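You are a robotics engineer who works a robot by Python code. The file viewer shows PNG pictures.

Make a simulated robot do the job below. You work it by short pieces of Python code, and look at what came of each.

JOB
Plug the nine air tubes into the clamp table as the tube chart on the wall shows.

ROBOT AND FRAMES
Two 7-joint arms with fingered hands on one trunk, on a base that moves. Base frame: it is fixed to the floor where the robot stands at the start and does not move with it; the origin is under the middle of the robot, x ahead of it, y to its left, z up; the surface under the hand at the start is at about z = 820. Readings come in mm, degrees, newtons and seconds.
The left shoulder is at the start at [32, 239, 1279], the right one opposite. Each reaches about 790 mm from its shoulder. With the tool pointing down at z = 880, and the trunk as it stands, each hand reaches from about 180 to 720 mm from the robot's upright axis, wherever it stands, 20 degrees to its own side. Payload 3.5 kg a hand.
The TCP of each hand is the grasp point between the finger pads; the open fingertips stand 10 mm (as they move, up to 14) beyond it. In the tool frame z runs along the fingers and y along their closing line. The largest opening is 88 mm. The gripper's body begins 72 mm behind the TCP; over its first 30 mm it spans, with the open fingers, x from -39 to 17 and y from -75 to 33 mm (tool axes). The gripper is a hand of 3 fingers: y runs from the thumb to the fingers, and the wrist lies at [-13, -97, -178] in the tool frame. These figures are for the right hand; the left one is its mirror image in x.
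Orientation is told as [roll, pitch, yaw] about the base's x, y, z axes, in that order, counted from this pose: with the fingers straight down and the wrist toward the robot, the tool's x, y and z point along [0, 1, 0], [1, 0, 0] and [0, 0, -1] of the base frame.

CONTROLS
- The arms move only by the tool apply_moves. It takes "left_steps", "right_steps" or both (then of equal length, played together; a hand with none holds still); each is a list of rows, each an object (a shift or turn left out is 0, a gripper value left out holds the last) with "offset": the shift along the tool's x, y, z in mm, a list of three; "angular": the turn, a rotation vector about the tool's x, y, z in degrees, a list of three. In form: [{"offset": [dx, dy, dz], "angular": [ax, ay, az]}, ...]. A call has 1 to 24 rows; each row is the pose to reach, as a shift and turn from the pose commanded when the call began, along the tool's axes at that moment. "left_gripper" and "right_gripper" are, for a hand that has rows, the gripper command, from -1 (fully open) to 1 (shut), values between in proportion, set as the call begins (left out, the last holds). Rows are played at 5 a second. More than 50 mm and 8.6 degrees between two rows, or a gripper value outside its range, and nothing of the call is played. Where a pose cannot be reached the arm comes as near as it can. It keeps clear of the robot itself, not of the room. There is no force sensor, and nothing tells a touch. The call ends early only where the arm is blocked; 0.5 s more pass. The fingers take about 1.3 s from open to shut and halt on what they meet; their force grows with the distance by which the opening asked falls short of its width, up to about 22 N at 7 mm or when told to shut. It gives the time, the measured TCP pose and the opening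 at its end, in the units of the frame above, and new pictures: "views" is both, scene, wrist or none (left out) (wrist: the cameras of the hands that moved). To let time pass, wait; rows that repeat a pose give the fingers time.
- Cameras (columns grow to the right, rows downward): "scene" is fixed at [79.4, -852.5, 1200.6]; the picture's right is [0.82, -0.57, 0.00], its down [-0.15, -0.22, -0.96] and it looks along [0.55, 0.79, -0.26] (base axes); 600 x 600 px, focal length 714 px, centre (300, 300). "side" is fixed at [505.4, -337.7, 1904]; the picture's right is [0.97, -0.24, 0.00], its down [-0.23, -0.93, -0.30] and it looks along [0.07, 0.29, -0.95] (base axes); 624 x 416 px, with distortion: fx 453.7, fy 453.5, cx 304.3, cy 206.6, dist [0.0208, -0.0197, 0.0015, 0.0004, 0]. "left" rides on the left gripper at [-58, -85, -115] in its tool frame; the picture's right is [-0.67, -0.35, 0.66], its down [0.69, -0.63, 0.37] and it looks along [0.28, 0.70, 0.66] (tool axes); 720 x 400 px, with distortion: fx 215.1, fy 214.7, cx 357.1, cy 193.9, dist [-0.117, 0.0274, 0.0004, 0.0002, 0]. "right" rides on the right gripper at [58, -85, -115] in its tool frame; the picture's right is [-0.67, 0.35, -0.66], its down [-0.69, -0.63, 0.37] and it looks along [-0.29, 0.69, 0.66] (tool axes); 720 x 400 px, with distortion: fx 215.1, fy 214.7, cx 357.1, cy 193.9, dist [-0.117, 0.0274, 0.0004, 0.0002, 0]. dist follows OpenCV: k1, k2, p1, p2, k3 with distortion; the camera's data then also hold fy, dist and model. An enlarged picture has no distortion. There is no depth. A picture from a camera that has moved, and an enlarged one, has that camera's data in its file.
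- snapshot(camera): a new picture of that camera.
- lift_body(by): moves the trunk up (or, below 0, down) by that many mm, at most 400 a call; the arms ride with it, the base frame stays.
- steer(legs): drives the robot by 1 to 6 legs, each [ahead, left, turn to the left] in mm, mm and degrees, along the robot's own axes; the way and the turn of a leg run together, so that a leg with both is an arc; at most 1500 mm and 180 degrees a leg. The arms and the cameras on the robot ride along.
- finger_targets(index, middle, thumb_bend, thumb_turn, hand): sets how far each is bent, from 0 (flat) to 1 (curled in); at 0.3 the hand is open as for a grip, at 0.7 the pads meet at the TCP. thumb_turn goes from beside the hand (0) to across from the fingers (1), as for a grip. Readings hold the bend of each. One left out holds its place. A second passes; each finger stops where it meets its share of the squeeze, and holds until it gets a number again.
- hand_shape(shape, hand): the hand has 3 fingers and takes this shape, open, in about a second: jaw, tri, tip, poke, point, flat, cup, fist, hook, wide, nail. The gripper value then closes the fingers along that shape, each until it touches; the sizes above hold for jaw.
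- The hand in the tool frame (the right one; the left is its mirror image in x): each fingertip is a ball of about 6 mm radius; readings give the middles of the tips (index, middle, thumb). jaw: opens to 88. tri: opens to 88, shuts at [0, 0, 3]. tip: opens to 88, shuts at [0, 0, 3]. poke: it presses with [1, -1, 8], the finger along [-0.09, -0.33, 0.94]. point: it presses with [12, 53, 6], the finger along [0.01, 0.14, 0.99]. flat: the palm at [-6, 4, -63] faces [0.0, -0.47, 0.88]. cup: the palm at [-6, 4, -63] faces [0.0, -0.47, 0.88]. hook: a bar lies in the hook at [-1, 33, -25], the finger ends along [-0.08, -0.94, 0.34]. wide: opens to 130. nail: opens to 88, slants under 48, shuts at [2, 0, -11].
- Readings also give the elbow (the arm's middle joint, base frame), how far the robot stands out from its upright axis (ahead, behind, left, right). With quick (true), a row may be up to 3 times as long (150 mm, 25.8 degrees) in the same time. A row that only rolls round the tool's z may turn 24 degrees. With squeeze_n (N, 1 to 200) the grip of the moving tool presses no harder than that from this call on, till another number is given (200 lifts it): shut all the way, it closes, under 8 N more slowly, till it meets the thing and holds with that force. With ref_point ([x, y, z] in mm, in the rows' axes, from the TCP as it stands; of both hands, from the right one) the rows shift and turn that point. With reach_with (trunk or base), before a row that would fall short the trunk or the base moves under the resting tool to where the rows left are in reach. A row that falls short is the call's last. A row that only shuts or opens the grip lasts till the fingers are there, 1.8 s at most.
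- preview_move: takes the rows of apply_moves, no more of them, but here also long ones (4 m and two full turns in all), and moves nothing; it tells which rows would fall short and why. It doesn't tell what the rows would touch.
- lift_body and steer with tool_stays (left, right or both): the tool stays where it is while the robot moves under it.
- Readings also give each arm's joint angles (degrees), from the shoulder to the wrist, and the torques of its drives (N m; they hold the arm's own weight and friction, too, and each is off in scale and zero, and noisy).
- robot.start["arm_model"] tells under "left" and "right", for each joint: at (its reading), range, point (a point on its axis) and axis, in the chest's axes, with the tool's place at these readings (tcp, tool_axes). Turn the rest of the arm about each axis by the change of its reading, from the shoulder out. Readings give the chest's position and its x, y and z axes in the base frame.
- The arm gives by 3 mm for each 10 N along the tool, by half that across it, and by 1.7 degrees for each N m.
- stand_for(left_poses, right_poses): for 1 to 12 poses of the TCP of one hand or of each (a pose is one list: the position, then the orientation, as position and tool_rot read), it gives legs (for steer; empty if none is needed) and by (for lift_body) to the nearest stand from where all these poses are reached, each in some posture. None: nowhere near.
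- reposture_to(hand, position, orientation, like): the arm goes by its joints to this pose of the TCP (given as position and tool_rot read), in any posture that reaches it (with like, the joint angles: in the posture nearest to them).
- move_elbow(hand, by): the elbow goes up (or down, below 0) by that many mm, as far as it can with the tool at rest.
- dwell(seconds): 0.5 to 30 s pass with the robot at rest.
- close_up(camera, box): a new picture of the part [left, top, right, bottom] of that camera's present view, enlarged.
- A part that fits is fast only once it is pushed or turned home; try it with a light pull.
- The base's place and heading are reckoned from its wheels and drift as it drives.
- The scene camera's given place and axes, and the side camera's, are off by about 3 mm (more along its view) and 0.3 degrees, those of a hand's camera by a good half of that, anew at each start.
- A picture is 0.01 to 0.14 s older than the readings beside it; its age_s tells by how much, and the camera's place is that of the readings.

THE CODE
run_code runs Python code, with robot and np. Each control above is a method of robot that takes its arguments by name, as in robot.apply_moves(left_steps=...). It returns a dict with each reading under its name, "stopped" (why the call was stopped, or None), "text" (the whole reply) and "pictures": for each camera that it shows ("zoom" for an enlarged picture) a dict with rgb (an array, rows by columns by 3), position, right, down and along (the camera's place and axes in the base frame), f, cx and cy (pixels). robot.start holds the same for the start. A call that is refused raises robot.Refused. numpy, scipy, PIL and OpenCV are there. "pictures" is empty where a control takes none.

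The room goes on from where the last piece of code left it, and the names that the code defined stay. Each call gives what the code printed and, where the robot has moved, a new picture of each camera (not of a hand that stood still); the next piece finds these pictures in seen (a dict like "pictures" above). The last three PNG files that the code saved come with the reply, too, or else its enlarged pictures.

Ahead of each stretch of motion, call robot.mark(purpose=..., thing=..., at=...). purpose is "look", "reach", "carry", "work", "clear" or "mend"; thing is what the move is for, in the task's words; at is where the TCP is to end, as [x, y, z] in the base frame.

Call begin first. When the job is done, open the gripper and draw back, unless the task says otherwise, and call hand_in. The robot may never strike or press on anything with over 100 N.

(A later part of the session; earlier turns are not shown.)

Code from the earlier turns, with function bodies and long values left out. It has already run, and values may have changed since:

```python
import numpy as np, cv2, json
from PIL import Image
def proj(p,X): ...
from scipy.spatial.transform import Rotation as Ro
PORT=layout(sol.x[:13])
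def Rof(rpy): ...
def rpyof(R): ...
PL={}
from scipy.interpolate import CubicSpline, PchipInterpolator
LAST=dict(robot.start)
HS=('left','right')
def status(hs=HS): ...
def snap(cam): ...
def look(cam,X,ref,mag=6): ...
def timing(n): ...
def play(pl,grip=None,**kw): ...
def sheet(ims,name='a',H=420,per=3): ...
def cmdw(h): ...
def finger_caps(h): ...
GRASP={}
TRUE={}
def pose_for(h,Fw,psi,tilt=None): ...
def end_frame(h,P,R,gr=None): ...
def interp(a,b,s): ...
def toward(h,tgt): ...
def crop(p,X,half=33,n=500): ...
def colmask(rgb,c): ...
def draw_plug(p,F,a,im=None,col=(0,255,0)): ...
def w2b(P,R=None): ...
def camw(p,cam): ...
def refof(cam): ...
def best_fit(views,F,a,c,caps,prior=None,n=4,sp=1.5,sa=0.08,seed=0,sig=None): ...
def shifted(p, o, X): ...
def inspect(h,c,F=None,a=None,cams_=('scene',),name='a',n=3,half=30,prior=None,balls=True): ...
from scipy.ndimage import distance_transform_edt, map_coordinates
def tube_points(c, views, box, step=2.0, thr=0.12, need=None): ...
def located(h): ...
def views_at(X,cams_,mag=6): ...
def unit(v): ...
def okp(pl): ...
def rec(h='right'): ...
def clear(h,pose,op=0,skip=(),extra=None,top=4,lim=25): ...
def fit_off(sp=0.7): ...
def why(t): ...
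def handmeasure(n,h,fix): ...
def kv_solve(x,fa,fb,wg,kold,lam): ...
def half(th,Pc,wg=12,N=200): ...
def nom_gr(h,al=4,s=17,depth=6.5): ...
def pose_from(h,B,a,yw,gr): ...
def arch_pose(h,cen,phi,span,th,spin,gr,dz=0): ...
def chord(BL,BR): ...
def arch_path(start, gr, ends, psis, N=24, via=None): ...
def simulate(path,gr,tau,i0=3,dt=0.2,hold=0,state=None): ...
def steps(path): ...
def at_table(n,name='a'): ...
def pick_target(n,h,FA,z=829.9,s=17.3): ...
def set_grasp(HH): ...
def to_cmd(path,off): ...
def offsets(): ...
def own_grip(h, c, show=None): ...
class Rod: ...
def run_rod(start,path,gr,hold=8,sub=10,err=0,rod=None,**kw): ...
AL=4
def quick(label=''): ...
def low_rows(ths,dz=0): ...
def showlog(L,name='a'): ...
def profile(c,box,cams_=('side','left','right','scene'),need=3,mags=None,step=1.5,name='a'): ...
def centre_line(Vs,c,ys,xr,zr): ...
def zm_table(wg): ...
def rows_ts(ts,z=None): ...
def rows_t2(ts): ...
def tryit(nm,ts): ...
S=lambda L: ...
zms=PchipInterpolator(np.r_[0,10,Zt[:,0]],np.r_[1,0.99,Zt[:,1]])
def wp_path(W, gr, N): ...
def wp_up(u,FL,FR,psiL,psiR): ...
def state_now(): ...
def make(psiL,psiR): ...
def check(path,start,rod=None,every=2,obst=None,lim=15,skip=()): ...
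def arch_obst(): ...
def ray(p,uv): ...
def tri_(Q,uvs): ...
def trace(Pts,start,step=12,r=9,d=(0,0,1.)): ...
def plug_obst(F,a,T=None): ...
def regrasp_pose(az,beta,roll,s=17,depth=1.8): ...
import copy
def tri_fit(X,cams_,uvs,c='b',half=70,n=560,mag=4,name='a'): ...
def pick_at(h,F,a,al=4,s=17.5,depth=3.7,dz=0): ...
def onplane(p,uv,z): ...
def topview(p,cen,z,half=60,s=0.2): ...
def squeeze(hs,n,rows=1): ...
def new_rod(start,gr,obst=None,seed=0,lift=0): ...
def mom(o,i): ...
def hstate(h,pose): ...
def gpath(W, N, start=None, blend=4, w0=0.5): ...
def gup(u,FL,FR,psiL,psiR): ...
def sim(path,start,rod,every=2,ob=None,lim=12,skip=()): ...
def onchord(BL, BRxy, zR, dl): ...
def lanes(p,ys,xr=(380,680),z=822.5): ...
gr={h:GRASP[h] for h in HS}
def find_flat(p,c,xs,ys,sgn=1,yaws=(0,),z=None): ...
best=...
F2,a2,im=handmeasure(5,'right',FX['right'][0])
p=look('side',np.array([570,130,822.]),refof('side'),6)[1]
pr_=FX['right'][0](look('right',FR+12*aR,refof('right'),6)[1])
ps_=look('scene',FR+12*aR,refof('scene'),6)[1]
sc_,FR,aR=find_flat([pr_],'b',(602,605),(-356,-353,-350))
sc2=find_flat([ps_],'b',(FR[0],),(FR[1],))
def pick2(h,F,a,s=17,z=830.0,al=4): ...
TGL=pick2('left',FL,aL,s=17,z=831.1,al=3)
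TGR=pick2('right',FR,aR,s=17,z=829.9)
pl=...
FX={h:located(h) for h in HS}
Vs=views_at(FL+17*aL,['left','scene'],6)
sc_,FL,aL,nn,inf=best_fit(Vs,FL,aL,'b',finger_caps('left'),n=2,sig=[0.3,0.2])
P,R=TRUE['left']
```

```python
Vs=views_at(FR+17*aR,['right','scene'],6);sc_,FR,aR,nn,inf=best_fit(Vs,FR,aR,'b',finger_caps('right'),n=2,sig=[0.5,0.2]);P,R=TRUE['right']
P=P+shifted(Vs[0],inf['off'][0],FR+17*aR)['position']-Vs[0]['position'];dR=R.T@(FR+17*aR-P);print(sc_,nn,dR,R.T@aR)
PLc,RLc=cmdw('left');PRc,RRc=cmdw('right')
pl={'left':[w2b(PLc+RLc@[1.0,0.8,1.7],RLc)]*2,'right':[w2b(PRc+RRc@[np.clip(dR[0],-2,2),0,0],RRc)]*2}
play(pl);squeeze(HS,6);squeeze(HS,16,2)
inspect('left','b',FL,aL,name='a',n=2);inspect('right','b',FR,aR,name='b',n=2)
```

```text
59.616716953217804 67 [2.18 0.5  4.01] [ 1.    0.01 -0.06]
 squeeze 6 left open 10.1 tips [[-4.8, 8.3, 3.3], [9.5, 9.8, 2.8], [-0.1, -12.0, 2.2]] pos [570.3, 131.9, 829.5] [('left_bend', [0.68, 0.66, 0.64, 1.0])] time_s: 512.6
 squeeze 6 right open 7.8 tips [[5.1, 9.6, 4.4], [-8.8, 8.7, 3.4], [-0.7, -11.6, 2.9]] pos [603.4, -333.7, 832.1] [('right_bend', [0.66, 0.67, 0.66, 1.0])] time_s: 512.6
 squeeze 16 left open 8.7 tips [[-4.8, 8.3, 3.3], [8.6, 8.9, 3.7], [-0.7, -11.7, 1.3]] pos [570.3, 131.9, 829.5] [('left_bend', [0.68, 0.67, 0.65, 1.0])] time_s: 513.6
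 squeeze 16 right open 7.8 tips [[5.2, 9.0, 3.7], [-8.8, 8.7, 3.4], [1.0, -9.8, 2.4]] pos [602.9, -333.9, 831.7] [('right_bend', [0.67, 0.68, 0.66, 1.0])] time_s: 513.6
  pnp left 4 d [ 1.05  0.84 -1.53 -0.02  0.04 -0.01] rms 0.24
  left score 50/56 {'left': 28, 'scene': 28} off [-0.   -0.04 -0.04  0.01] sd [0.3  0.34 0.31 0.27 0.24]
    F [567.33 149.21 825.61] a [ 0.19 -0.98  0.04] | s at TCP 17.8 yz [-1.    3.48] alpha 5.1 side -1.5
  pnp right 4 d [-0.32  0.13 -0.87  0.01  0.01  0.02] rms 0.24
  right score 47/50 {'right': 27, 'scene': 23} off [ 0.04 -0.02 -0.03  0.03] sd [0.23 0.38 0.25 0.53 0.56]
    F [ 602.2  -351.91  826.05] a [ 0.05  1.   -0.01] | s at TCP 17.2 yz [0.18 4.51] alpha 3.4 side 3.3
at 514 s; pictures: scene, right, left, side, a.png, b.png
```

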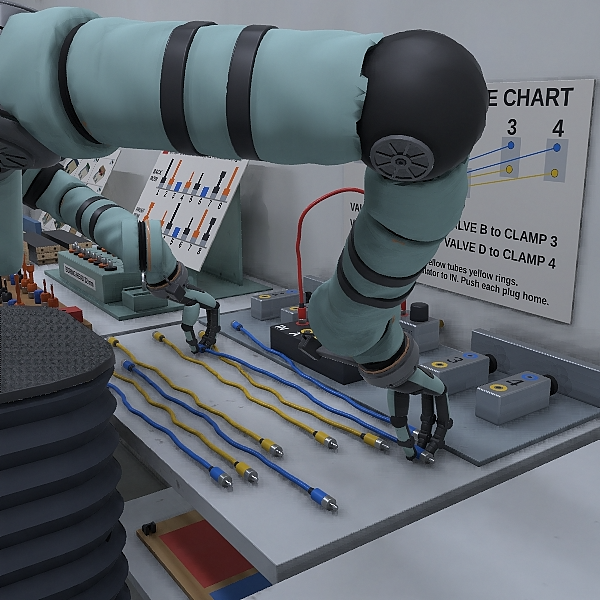

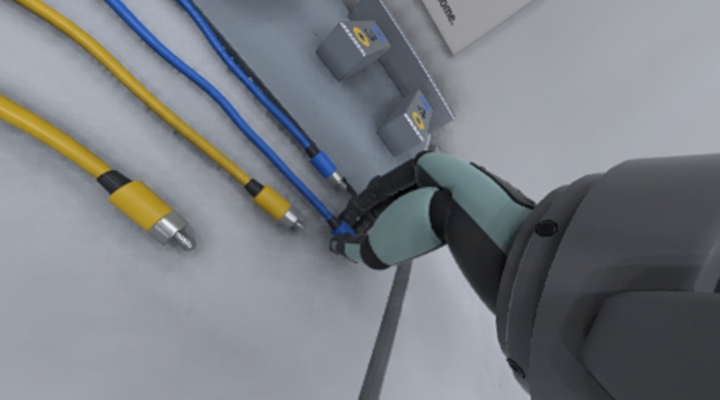

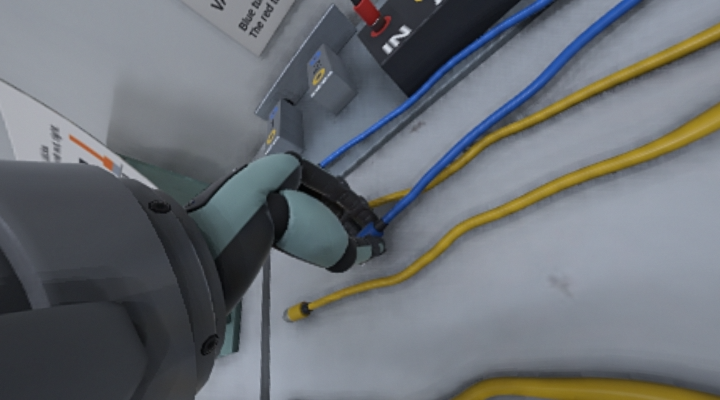

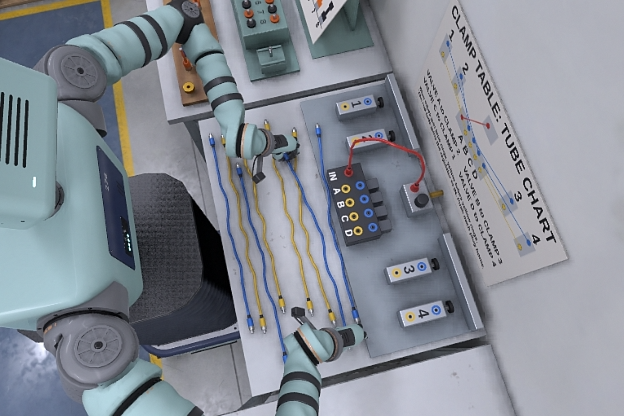

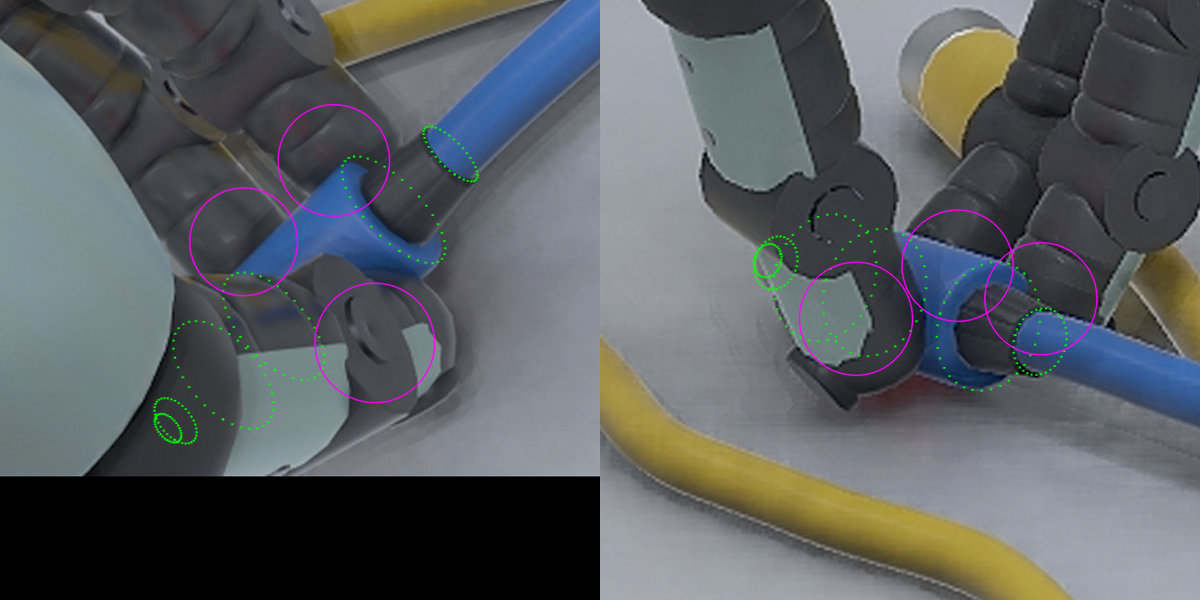

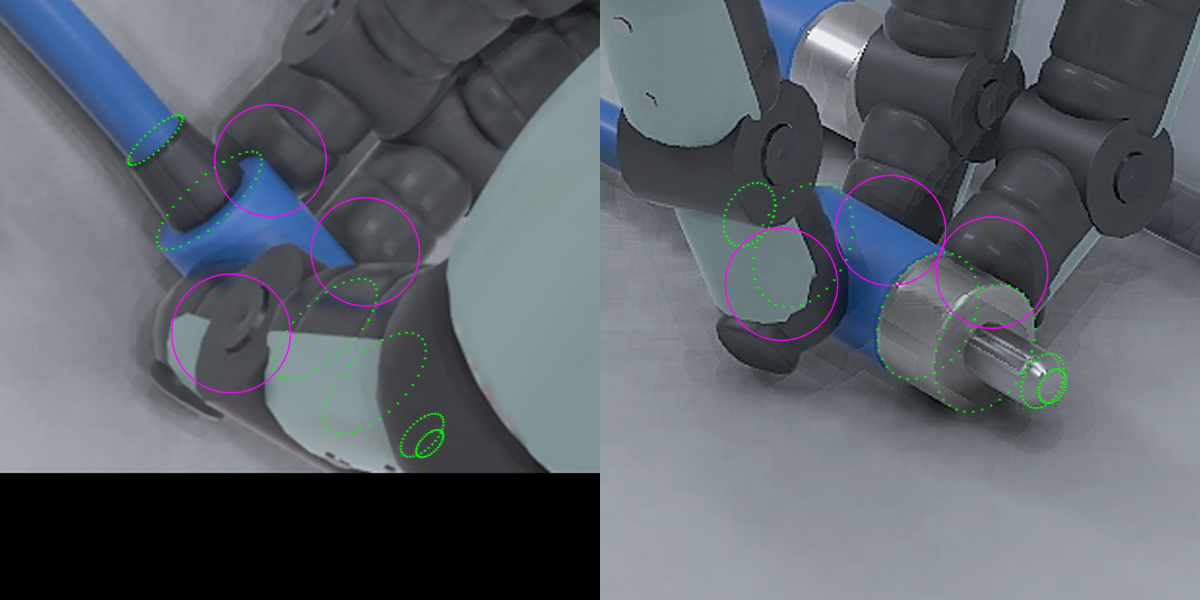

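```python
SCH=[(0,0),(7,0.5),(14,1.7),(21,4),(25.5,5),(28,6),(30,8.5),(31.5,13),(32.5,20),(34,29),(36.5,40),(41,53),(46,68)]
def form_path(start,L0=None,lift=0,shift=(0,0)):
    B={h:hstate(h,start[h])[0] for h in HS};c_,ph_,sp_=chord(B['left'],B['right']);L0=L0 or max(sp_,435.5);out={h:[] for h in HS};n=len(SCH)-1
    p0={h:arch_pose(h,c_,ph_,sp_,0,0,gr[h],B['left'][2]-B['right'][2]) for h in HS}
    for i,(t,dl) in enumerate(SCH[1:]):
        z=max(826+0.35*t+1.5,824.8+43*np.sin(np.radians(t)))+lift*min(1,(i+1)/3);k=max(0,1-(i+1)/4);u=(i+1)/n
        for h in HS:
            P,R=arch_pose(h,np.array([c_[0]+shift[0]*u*u,c_[1]+shift[1]*u*u,z]),ph_,min(sp_,L0-dl),t,0,gr[h],k*(B['left'][2]-B['right'][2]));Bb=hstate(h,(P,R))[0]
            R=Ro.from_rotvec(k*Ro.from_matrix(start[h][1]@p0[h][1].T).as_rotvec()).as_matrix()@R;out[h].append((Bb-R@(gr[h][0]+34*gr[h][1]),R))
    return out
gr={h:GRASP[h] for h in HS};off=offsets();start={h:TRUE[h] for h in HS}
pa=form_path(start,lift=6);pc=to_cmd(pa,off);ok,t=okp(pc);print(t,steps(pa))
ROD=new_rod(start,gr);o=sim(pa,start,ROD,every=2,lim=5)
if ok:
    robot.mark(purpose='carry',thing='raise the blue tube into an arch',at=[float(v) for v in pc['right'][-1][0]])
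    play(pc);status()
    for h in HS: inspect(h,'b',name='i_'+h,n=2)
```

```text
every row is in reach {'left': (np.float64(8.4), np.float64(6.6)), 'right': (np.float64(8.3), np.float64(7.4))}
1 L al -8.2 tw -0.3 sd -0.2 | R al -8.1 tw +0.4 sd +0.1 zmid 836 gap 129 [] []
3 L al -7.8 tw -0.2 sd -0.4 | R al -8.0 tw +0.5 sd +0.3 zmid 860 gap 124 [] []
5 L al -6.2 tw -0.2 sd -0.2 | R al -6.2 tw +0.4 sd +0.0 zmid 877 gap 122 [] []
7 L al -1.4 tw -0.1 sd -0.3 | R al -1.4 tw +0.1 sd +0.1 zmid 905 gap 120 [] []
9 L al +0.2 tw -0.0 sd -0.2 | R al +0.2 tw -0.0 sd +0.1 zmid 936 gap 120 [] []
11 L al -0.1 tw -0.0 sd -0.2 | R al -0.2 tw +0.0 sd +0.0 zmid 966 gap 120 [] []
14 L al -0.3 tw -0.0 sd -0.1 | R al -0.3 tw +0.0 sd +0.0 zmid 966 gap 120 [] []
t 516.7 stopped None base [159.8, -41.2, -0.0] chest [156.2, -43.5, 1207.5]
  left [575.8, 96.4, 852.5] [-40.6, 1.3, 5.2] open 7.8 q [36.1, 64.9, -68.3, 119.5, 16.4, -36.9, 126.2] elbow [334.3, 444.6, 1093.3] cmd [575.81  96.41 852.17] [-40.58   1.23   5.23]
  right [604.2, -300.0, 854.3] [42.7, -2.6, 5.9] open 6.5 q [41.5, 77.7, -75.9, 101.2, 7.8, 8.6, 109.9] elbow [323.5, -555.0, 1156.8] cmd [ 603.19 -298.01  851.23] [42.58 -2.59  6.26]
  pnp left 14 d [-0.71  1.14 -0.1   0.13  0.05 -0.09] rms 0.39
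  left score 56/63 {'left': 28, 'scene': 35} off [ 0.02  0.03  0.01 -0.03] sd [0.19 0.18 0.2  0.12 0.11]
    F [574.41 107.12 836.82] a [ 0.05 -0.71  0.71] | s at TCP 17.7 yz [-1.11  3.49] alpha 4.4 side -1.7
  pnp right 9 d [-0.58  0.89 -1.6  -0.07  0.02  0.02] rms 0.26
  right score 43/47 {'right': 25, 'scene': 22} off [-0.01  0.02  0.02 -0.02] sd [0.39 0.37 0.36 0.32 0.36]
    F [ 604.03 -307.13  836.03] a [-0.02  0.67  0.75] | s at TCP 16.5 yz [-0.17  5.29] alpha 5.6 side 4.5
at 517 s; pictures: scene, right, left, side, i_left.png, i_right.png
```

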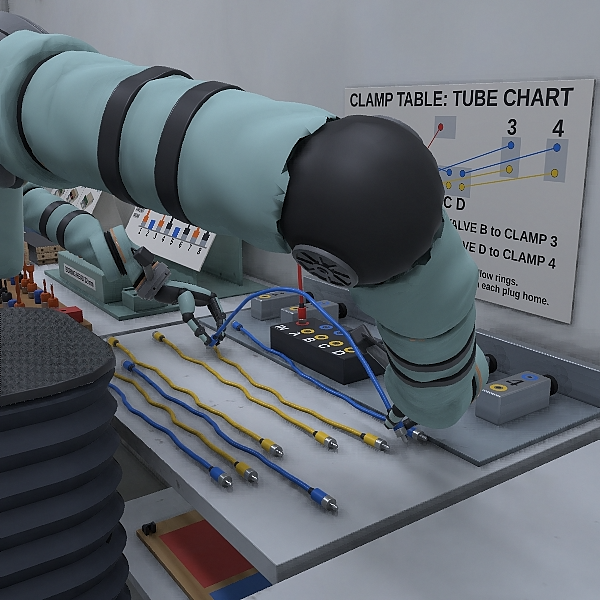

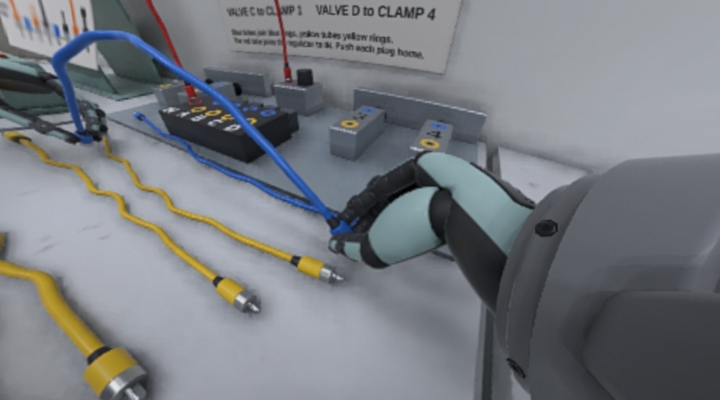

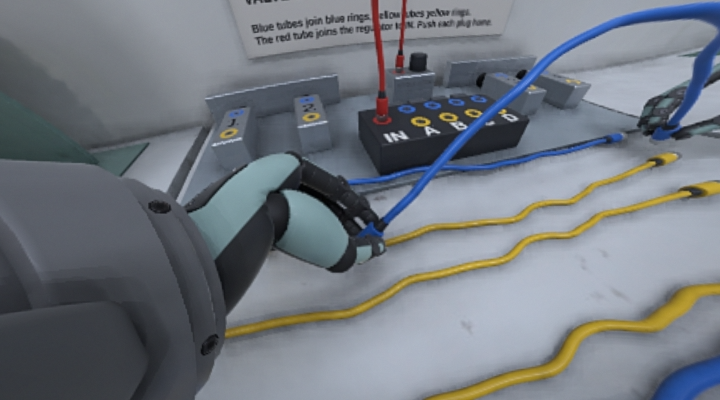

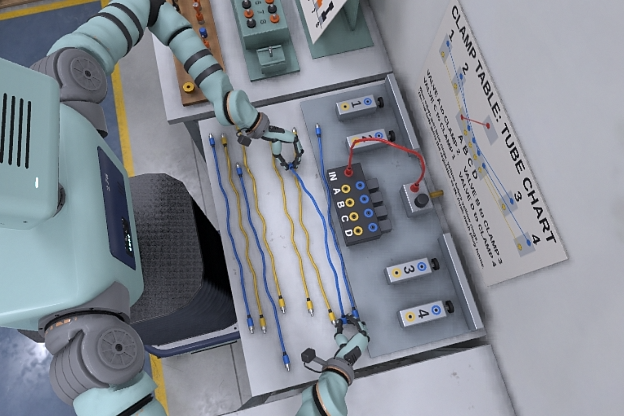

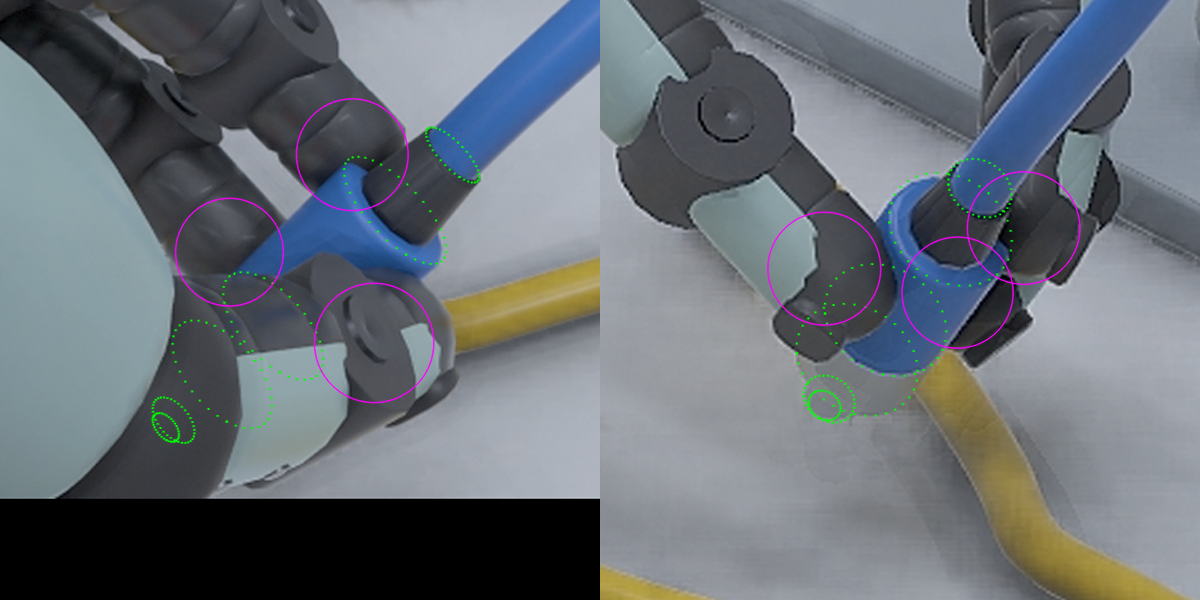

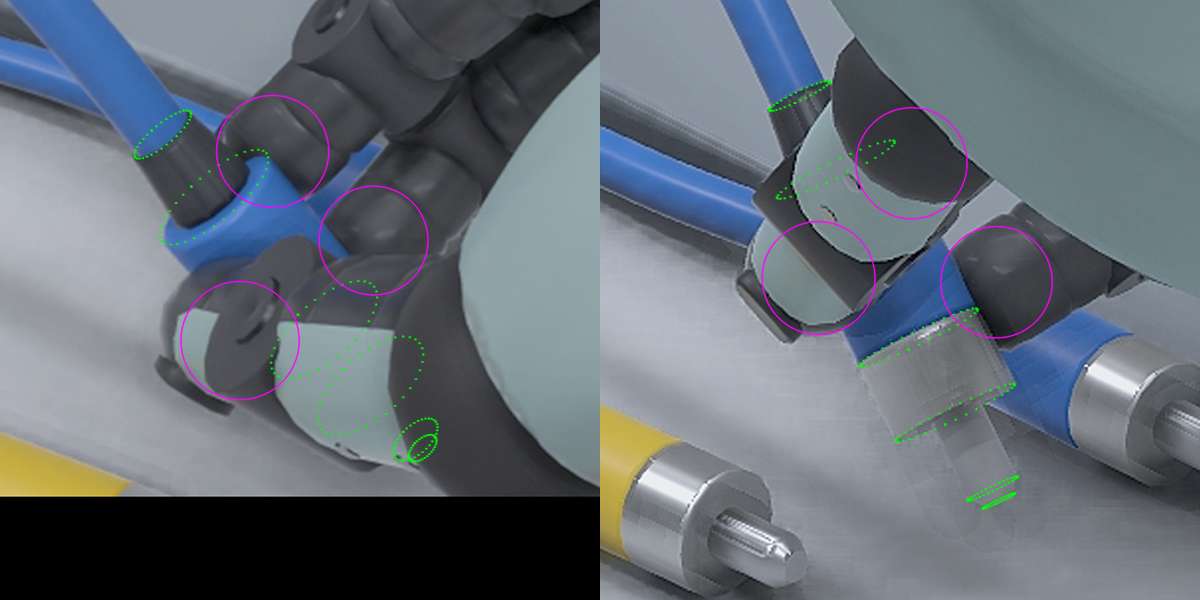

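```python
gr={h:GRASP[h] for h in HS};off=offsets();start={h:TRUE[h] for h in HS}
for psi in (30,35,40,45,50): print(psi,clear('right',pose_for('right',PORT['Ab'],psi),top=3),'| 2b',clear('left',pose_for('left',PORT['2b'],psi),top=2))
BL0,aL0=hstate('left',start['left']);BR0,aR0=hstate('right',start['right']);print(BL0,BR0)
def mid(u,cen,ph_,th_,sL,sR,dz_=0,sp_=None):
    sp_=sp_ or 436*float(zms(th_));d=np.array([-np.sin(np.radians(ph_)),np.cos(np.radians(ph_)),0]);cen=np.array(cen,float)
    return [u,*(cen+d*sp_/2+[0,0,dz_/2]),*(cen-d*sp_/2-[0,0,dz_/2]),th_,th_,sL,sR]
def makeA(psiL,psiR,FL_):
    return [[0,*BL0,*BR0,45.5,48,0,0],mid(0.22,[598,-85,905],6,62,3,8),mid(0.5,[622,-10,945],14,80,10,28),gup(0.8,FL_+[0,-25,6],PORT['Ab']+[-12,-20,32],psiL-4,psiR-3),gup(1,FL_,PORT['Ab']+[0,0,17],psiL,psiR)]
FLp=np.array([625,190,895.])
pa=gpath(makeA(42,36,FLp),22,start);print(steps(pa));pc=to_cmd(pa,off);print(okp(pc)[1])
rod=copy.deepcopy(ROD);rod.obst=arch_obst();o=sim(pa,start,rod,every=2)
```

```text
30 [(-5.7, 'palm', 'valve'), (2.6, 'middle', 'valve'), (5.0, 'thumb', 'valve')] | 2b [(-0.7, 'palm', 'clamp1'), (2.2, 'flange', 'clamp1')]
35 [(-4.8, 'palm', 'valve'), (2.6, 'middle', 'valve'), (5.0, 'thumb', 'valve')] | 2b [(2.3, 'middle', 'clamp2'), (4.0, 'palm', 'clamp1')]
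40 [(-3.9, 'palm', 'valve'), (2.6, 'middle', 'valve'), (5.0, 'thumb', 'valve')] | 2b [(2.3, 'middle', 'clamp2'), (5.5, 'palm', 'clamp1')]
45 [(-3.3, 'palm', 'valve'), (2.6, 'middle', 'valve'), (5.0, 'thumb', 'valve')] | 2b [(2.3, 'middle', 'clamp2'), (7.4, 'palm', 'clamp1')]
50 [(-2.8, 'palm', 'valve'), (2.6, 'middle', 'valve'), (5.0, 'thumb', 'valve')] | 2b [(2.3, 'middle', 'clamp2'), (8.6, 'thumb', 'clamp2')]
[576.09  83.08 860.8 ] [ 603.26 -284.51  861.4 ]
{'left': (np.float64(11.7), np.float64(4.3)), 'right': (np.float64(24.4), np.float64(4.4))}
every row is in reach
1 L al -0.3 tw -0.0 sd -0.2 | R al -0.3 tw +0.2 sd -0.0 zmid 991 gap 117 [] []
3 L al -0.3 tw -0.1 sd -0.1 | R al -0.1 tw +0.3 sd -0.2 zmid 1023 gap 113 [] []
5 L al -0.1 tw -0.1 sd -0.1 | R al +0.0 tw +0.5 sd -0.3 zmid 1050 gap 110 [] []
7 L al -0.2 tw -0.1 sd -0.1 | R al -0.1 tw +0.8 sd -0.5 zmid 1078 gap 108 [] []
9 L al -0.3 tw -0.2 sd -0.2 | R al +0.0 tw +1.1 sd -0.6 zmid 1097 gap 111 [] []
11 L al -0.1 tw -0.4 sd -0.5 | R al +0.4 tw +1.4 sd -0.7 zmid 1103 gap 98 [] []
13 L al -0.1 tw -0.7 sd -0.9 | R al +0.7 tw +2.0 sd -0.7 zmid 1105 gap 75 [] []
15 L al -0.3 tw -0.9 sd -1.0 | R al +0.8 tw +2.2 sd -0.7 zmid 1103 gap 41 [] []
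17 L al -0.7 tw -1.1 sd -0.8 | R al +0.7 tw +2.0 sd -0.8 zmid 1098 gap 22 [] []
19 L al -1.3 tw -1.3 sd -0.5 | R al +0.6 tw +2.0 sd -0.9 zmid 1092 gap 9 [] []
21 L al -1.7 tw -1.5 sd -0.2 | R al +0.5 tw +1.7 sd -1.1 zmid 1088 gap 6 [] []
24 L al -1.5 tw -1.6 sd -0.3 | R al +0.6 tw +1.6 sd -1.0 zmid 1088 gap 6 [] []
at 517 s; pictures: scene, side
```

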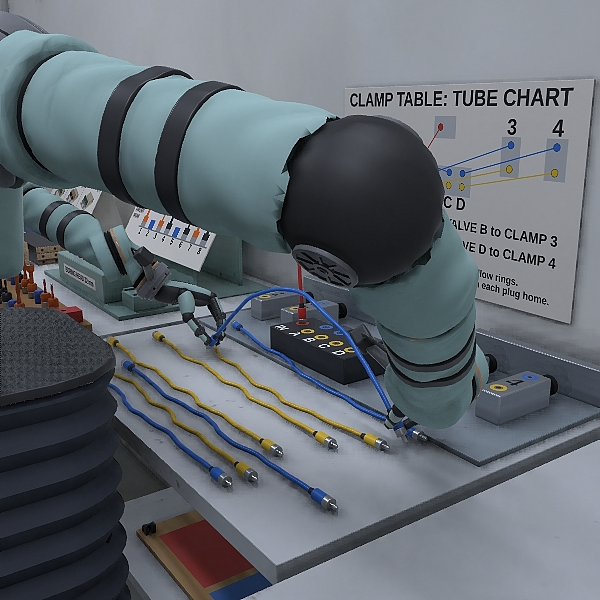

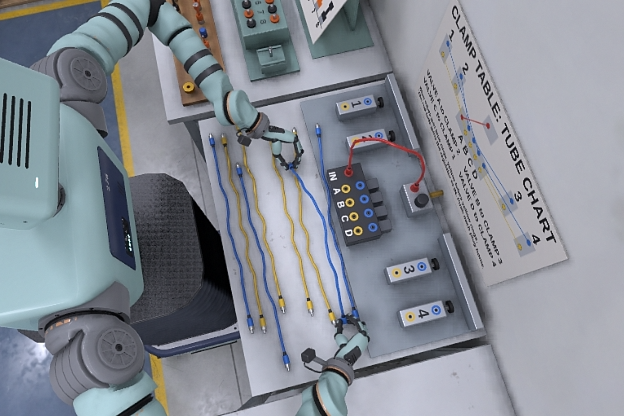

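```python
FLp=np.array([598,178,895.])
for psiR in (42,38,35):
    pa=gpath(makeA(40,psiR,FLp),22,start);pc=to_cmd(pa,off)
    ext={'left':pc['left']+[pc['left'][-1]],'right':pc['right']+[(pc['right'][-1][0]+[0,0,-28],pc['right'][-1][1])]};ok,t=okp(ext);print(psiR,why(t))
    if ok: break
rod=copy.deepcopy(ROD);rod.obst=arch_obst();o=sim(pa,start,rod,every=4)
# later swing of the left end with the right one seated
s2={'left':pa['left'][-1],'right':pose_for('right',PORT['Ab'],psiR)}
fL=PchipInterpolator([0,0.35,0.7,1],[[*FLp,40],[700,200,935,40],[790,150,940,40],[*(PORT['2b']+[0,0,17]),40]],axis=0)
p2={'left':[pose_for('left',fL(u)[:3],fL(u)[3]) for u in timing(16)],'right':[s2['right']]*16}
run_rod({h:pa[h][-1] for h in HS},{h:[s2[h]] for h in HS},gr,rod=rod);print();o=sim(p2,s2,rod,every=2,lim=0)
```

```text
42 ok
3 L al -0.3 tw -0.1 sd -0.1 | R al -0.1 tw +0.3 sd -0.2 zmid 1023 gap 113 [] []
7 L al -0.3 tw -0.1 sd -0.1 | R al -0.1 tw +0.7 sd -0.5 zmid 1078 gap 107 [] []
11 L al -0.0 tw -0.6 sd -0.7 | R al +0.6 tw +1.7 sd -0.8 zmid 1104 gap 100 [] []
15 L al -0.5 tw -1.7 sd -1.6 | R al +1.3 tw +3.2 sd -1.2 zmid 1102 gap 45 [] []
19 L al -1.6 tw -2.1 sd -1.0 | R al +1.1 tw +2.7 sd -1.3 zmid 1092 gap 13 [] []
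24 L al -1.8 tw -2.4 sd -0.7 | R al +1.0 tw +2.3 sd -1.4 zmid 1087 gap 10 [] []

1 L al -3.3 tw -1.3 sd +1.0 | R al +0.9 tw +1.4 sd +0.7 zmid 1085 gap 6 [] [(-3.9, 'palm', 'valve')]
3 L al -4.9 tw -1.3 sd +2.2 | R al +1.4 tw +0.7 sd +1.3 zmid 1092 gap 1 [] [(-3.9, 'palm', 'valve')]
5 L al -2.0 tw -1.5 sd +1.4 | R al +2.4 tw +0.0 sd +1.8 zmid 1096 gap 2 [] [(-3.9, 'palm', 'valve')]
7 L al -0.3 tw +0.8 sd +1.0 | R al +3.5 tw -0.6 sd +3.9 zmid 1099 gap 1 [] [(-3.9, 'palm', 'valve')]
9 L al -0.6 tw +1.7 sd +1.6 | R al +4.3 tw -1.3 sd +4.5 zmid 1102 gap 3 [] [(-3.9, 'palm', 'valve')]
11 L al +0.0 tw +2.0 sd +0.3 | R al +5.1 tw -1.7 sd +4.5 zmid 1101 gap 5 [] [(-3.9, 'palm', 'valve')]
13 L al +1.0 tw +1.0 sd -3.1 | R al +6.4 tw -2.5 sd +3.0 zmid 1095 gap 1 [] [(-3.9, 'palm', 'valve')]
15 L al +1.6 tw +0.9 sd -4.1 | R al +6.5 tw -2.6 sd +1.6 zmid 1089 gap 2 [] [(-3.9, 'palm', 'valve')]
18 L al +1.9 tw +1.1 sd -3.0 | R al +6.2 tw -2.5 sd +1.6 zmid 1090 gap 3 [] [(-3.9, 'palm', 'valve')]
at 517 s; pictures: scene, side
```

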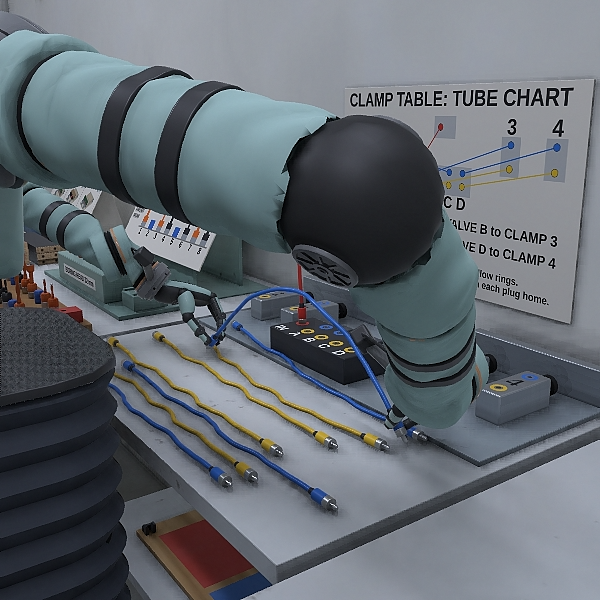

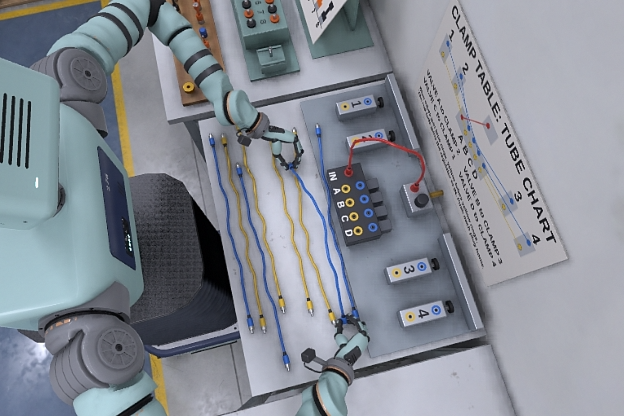

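```python
for psiL in (46,40):
    pa=gpath(makeA(psiL,42,FLp),22,start);pc=to_cmd(pa,off);ok,t=okp(pc);print(psiL,why(t))
    if ok: break
ROD.obst=arch_obst();o=run_rod(start,pa,gr,hold=3,rod=ROD)
robot.mark(purpose='carry',thing='blue tube to valve port A blue',at=[float(v) for v in pc['right'][-1][0]])
play(pc);status()
inspect('right','b',cams_=('scene','left'),name='i_right',n=2);inspect('left','b',name='i_left',n=2)
```

```text
46 ok
t 522.3 stopped None base [159.8, -41.2, -0.0] chest [156.9, -41.0, 1208.8]
  left [594.9, 181.8, 913.6] [-85.6, 1.8, 46.4] open 7.3 q [-14.6, 21.4, -11.7, 116.6, -28.9, -13.1, 141.1] elbow [114.7, 300.6, 932.4] cmd [595.67 180.7  913.17] [-85.75   1.66  46.27]
  right [720.5, -3.5, 902.1] [84.5, -4.7, -41.7] open 0.2 q [41.8, 16.6, -67.2, 78.1, 107.2, 65.0, -11.9] elbow [395.7, -320.8, 977.7] cmd [720.13  -3.79 900.51] [ 84.35  -4.73 -41.65]
  pnp right 12 d [ 0.78  0.85 -0.42 -0.05 -0.01 -0.03] rms 0.23
  right score 7/7 {'right': 0, 'scene': 7, 'left': 0} off [ 0. -0. -0.  0.  0.  0.] sd [11.5  15.49  5.32  1.8   1.78]
    F [710.31 -13.37 886.5 ] a [0.21 0.41 0.89] | s at TCP 17.0 yz [-4.15 -7.77] alpha -21.0 side -2.2
  pnp left 11 d [-0.25  0.69 -0.3  -0.02  0.   -0.06] rms 0.38
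  left score 22/26 {'left': 23, 'scene': 3} off [ 0.03 -0.05 -0.01  0.06] sd [1.75 0.25 0.37 0.18 1.79]
    F [593.73 176.31 894.66] a [0.26 0.07 0.96] | s at TCP 17.9 yz [-1.3   4.82] alpha -4.0 side 11.5
at 522 s; pictures: scene, right, left, side, i_right.png, i_left.png
```

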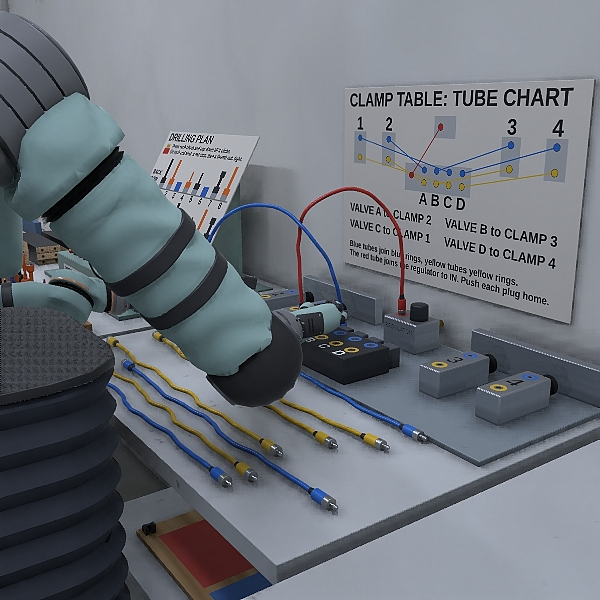

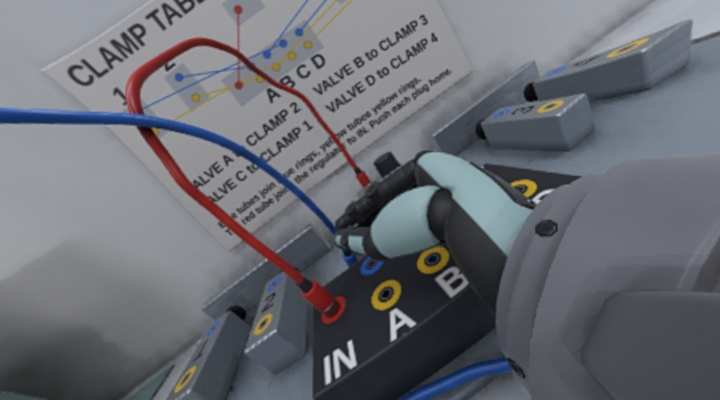

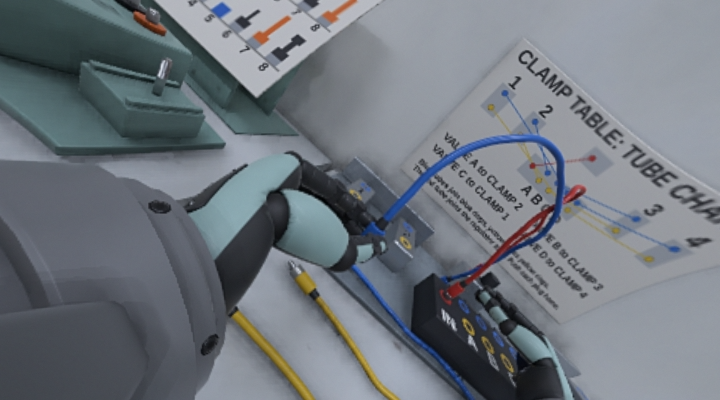

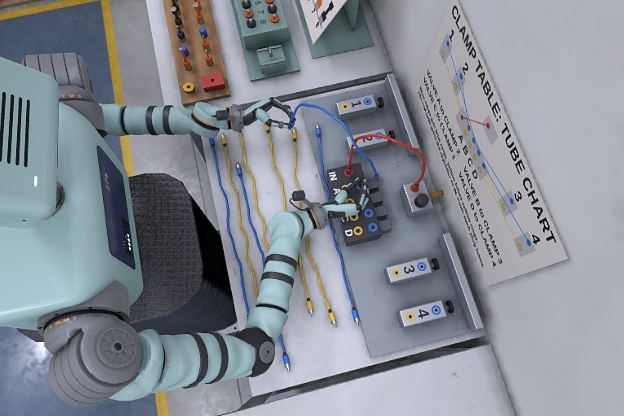

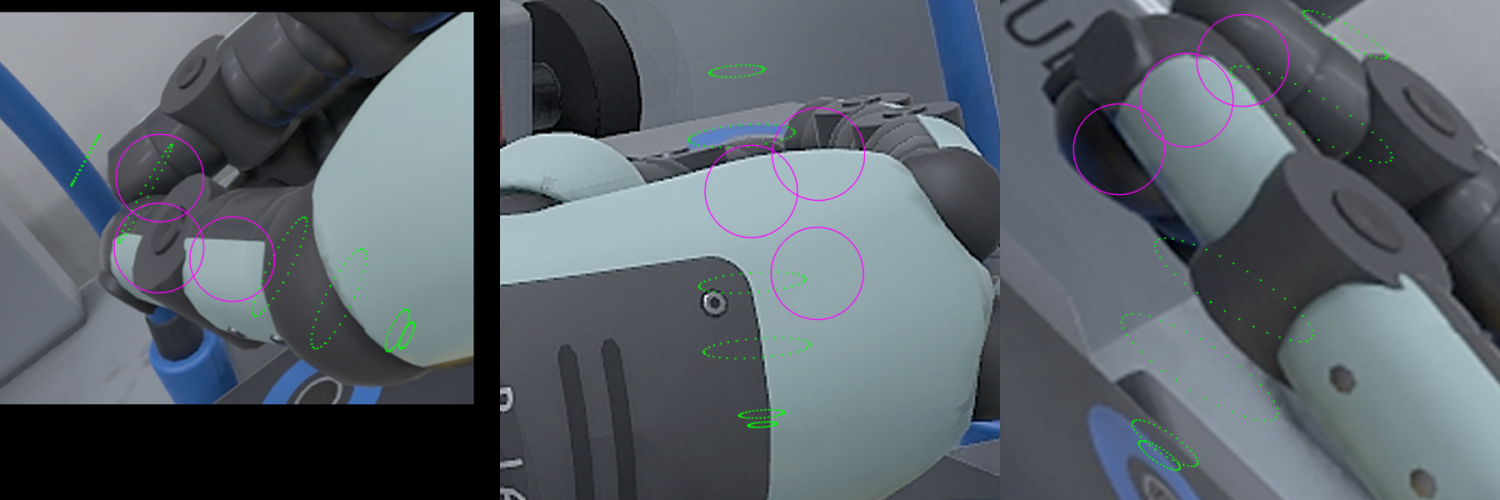

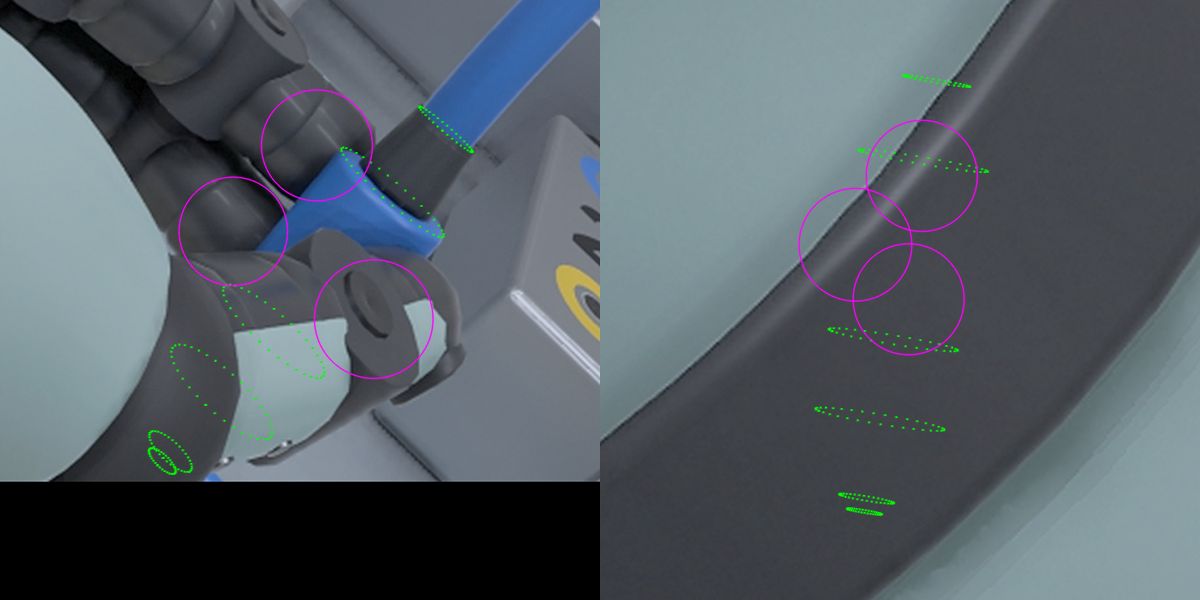

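```python
FX={h:located(h) for h in HS}
X=np.array([700,70,980.])
Vt=[look('scene',X,refof('scene'),3)[1],look('side',X,refof('side'),3)[1],FX['right'][0](camw(snap('right'),'right')),FX['left'][0](camw(snap('left'),'left'))]
Pb=tube_points('b',Vt,[(570,800),(-20,220),(850,1120)],step=2.5,need=3);print(len(Pb))
Tb=trace(Pb,[595,178,932]);print(Tb.round(0).astype(int).tolist())
X=np.array([762,20,860.])
ims=[Vt[0]['rgb'],Vt[1]['rgb']]+[crop(v,X,50,520)['rgb'] for v in views_at(X,['side','right'],4)]
sheet(ims,'a',H=560,per=2)
for gj in (0.8,20):
    r_=copy.deepcopy(new_rod(start,gr)) if False else None
def rod_at(startflat,gj,seed=0):
    fa,fb=[end_frame(h,*startflat[h],gr[h]) for h in HS];return Rod(fa,fb,tau=0.2,wg=32,gj=gj,seed=seed)
B={h:hstate(h,start[h])[0] for h in HS};c_,ph_,sp_=chord(B['left'],B['right'])
flat={h:arch_pose(h,np.array([c_[0],c_[1],826.]),ph_,436,0,0,gr[h]) for h in HS}
for gj in (5,30):
    r_=rod_at(flat,gj);fp=form_path(flat,lift=6);run_rod(flat,fp,gr,hold=2,rod=r_);print('gj',gj);o=sim(pa,{h:fp[h][-1] for h in HS},r_,every=4,lim=0)
```

```text
1382
[[595, 178, 932]]
gj 5
3 L al -0.1 tw -0.7 sd -0.3 | R al -0.0 tw +1.0 sd -0.4 zmid 1022 gap 113 [] []
7 L al -0.1 tw -1.6 sd -0.7 | R al +0.1 tw +2.3 sd -1.1 zmid 1078 gap 107 [] []
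11 L al -0.4 tw -4.9 sd -2.7 | R al +1.6 tw +5.9 sd -2.8 zmid 1104 gap 101 [] []
15 L al -2.7 tw-10.4 sd -5.5 | R al +4.8 tw+11.5 sd -5.1 zmid 1103 gap 51 [] []
19 L al -3.8 tw-11.6 sd -4.2 | R al +5.0 tw+11.2 sd -5.3 zmid 1093 gap 21 [] []
24 L al -3.2 tw-11.9 sd -3.3 | R al +5.0 tw+10.9 sd -5.6 zmid 1087 gap 20 [] []
gj 30
3 L al -0.1 tw -2.9 sd -1.1 | R al +0.1 tw +3.2 sd -1.2 zmid 1022 gap 112 [] []
7 L al -0.5 tw -6.1 sd -2.5 | R al +0.5 tw +6.7 sd -3.2 zmid 1077 gap 104 [] []
11 L al -3.4 tw-15.4 sd -6.9 | R al +2.3 tw+16.1 sd -8.9 zmid 1104 gap 102 [] []
15 L al-10.3 tw-22.1 sd -7.9 | R al +5.0 tw+21.9 sd-18.1 zmid 1104 gap 62 [] []
19 L al -7.0 tw-21.5 sd -3.7 | R al +5.4 tw+17.5 sd-20.6 zmid 1085 gap 29 [] []
24 L al +2.0 tw-16.3 sd -1.4 | R al +5.1 tw+13.2 sd-19.8 zmid 1052 gap 25 [] []
at 522 s; pictures: a.png
```

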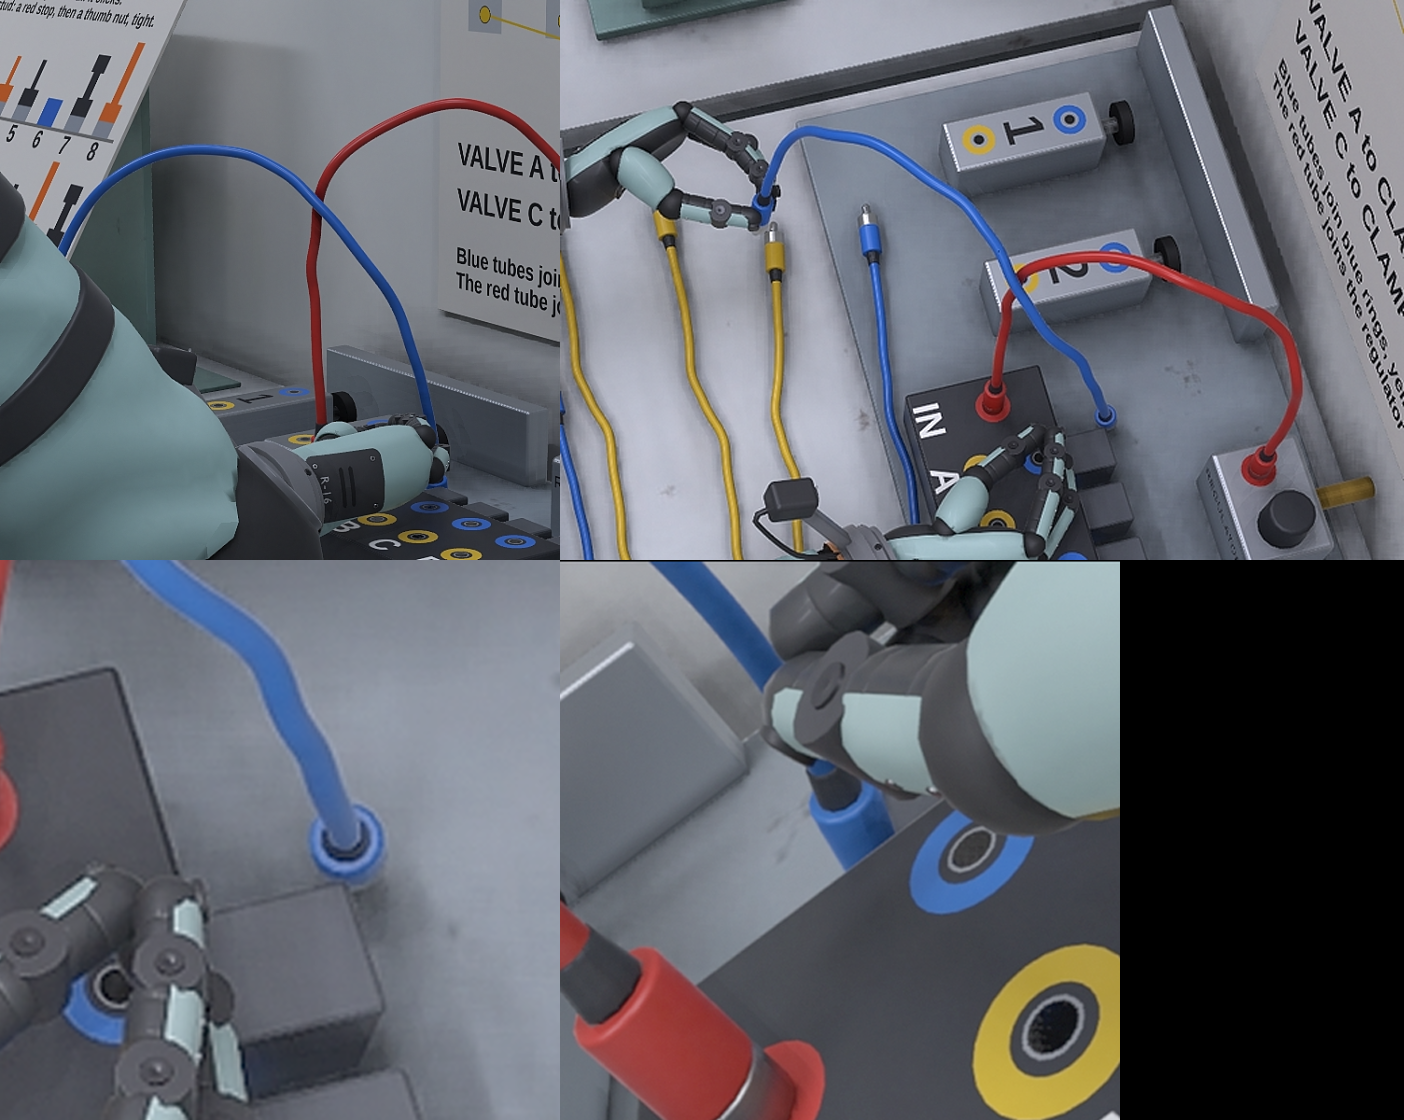

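```python
def slice_z(Vs,c,zs,xr,yr,thr=0.1):
    Ds=[distance_transform_edt(cv2.GaussianBlur(colmask(p['rgb'],c),(0,0),0.8)>thr) for p in Vs];out=[]
    for z in zs:
        G=np.array([[x,y,z] for x in np.arange(*xr,0.5) for y in np.arange(*yr,0.5)]);S=[]
        for p,D in zip(Vs,Ds):
            uv=proj(p,G);S.append(np.minimum(3.2,map_coordinates(D,[uv[:,1],uv[:,0]],order=1)/(p['f']/np.linalg.norm(G-p['position'],axis=1))))
        sc=np.sum(S,0);m=sc>sc.max()-0.6;out.append(np.r_[G[m].mean(0),[s_[m].mean() for s_ in S],G[m].std(0)[:2]])
    return np.array(out)
X=np.array([762,20,915.]);Vs=[look('scene',X,refof('scene'),6)[1],look('side',X,refof('side'),6)[1],FX['right'][0](look('right',X,refof('right'),2.5)[1]),FX['left'][0](look('left',X,refof('left'),3.5)[1])]
SZ=slice_z(Vs,'b',range(870,975,10),(735,795),(-5,45));print(SZ.round(1))
Vp=views_at(np.array([772,20,852.]),['side','right'],6)
r_=best_fit(Vp,np.array([776,24,835.]),unit(np.array([-0.2,-0.2,0.95])),'b',finger_caps('right'),n=5,sig=[0.2,0.2]);print(r_[:4])
sheet([draw_plug(crop(v,r_[1]+17*r_[2],35,480),r_[1],r_[2]) for v in Vp],'a',H=480)
F_,a_=inspect('left','b',cams_=('side','right'),name='b',n=3)
```

```text
[[769.1  16.2 870.    0.    3.2   1.1   2.9   0.8   0.5]
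 [768.7  13.5 880.    0.    3.1   0.    3.1   1.8   1.2]
 [768.   10.3 890.    0.2   3.1   0.8   3.2   0.7   0.5]
 [763.   10.6 900.    2.2   3.    2.9   3.2   0.4   0.3]
 [760.2  11.  910.    3.    3.    2.5   1.8   0.2   0.4]
 [757.1  10.4 920.    3.1   3.1   3.    0.    0.4   0.4]
 [754.2  10.8 930.    3.    3.2   2.9   0.    0.2   0.2]
 [750.2  10.2 940.    2.9   3.    2.6   2.5   0.2   0.2]
 [747.3  11.9 950.    3.    3.2   2.9   3.2   0.2   0.4]
 [744.5  13.6 960.    2.9   3.1   3.1   3.2   0.4   0.3]
 [740.7  15.1 970.    3.    3.2   3.    3.2   0.2   0.4]]
(np.float64(48.03089267597665), array([779.03,  21.85, 836.57]), array([-0.24, -0.18,  0.95]), 64)
  pnp left 11 d [-0.25  0.68 -0.31 -0.02  0.   -0.05] rms 0.37
  left score 47/59 {'left': 25, 'side': 34} off [ 0.02  0.06 -0.   -0.06] sd [0.22 0.17 0.21 0.12 0.16]
    F [594.63 176.3  894.99] a [0.2  0.07 0.98] | s at TCP 17.4 yz [-1.56  4.47] alpha -0.9 side 9.1
at 522 s; pictures: a.png, b.png
```

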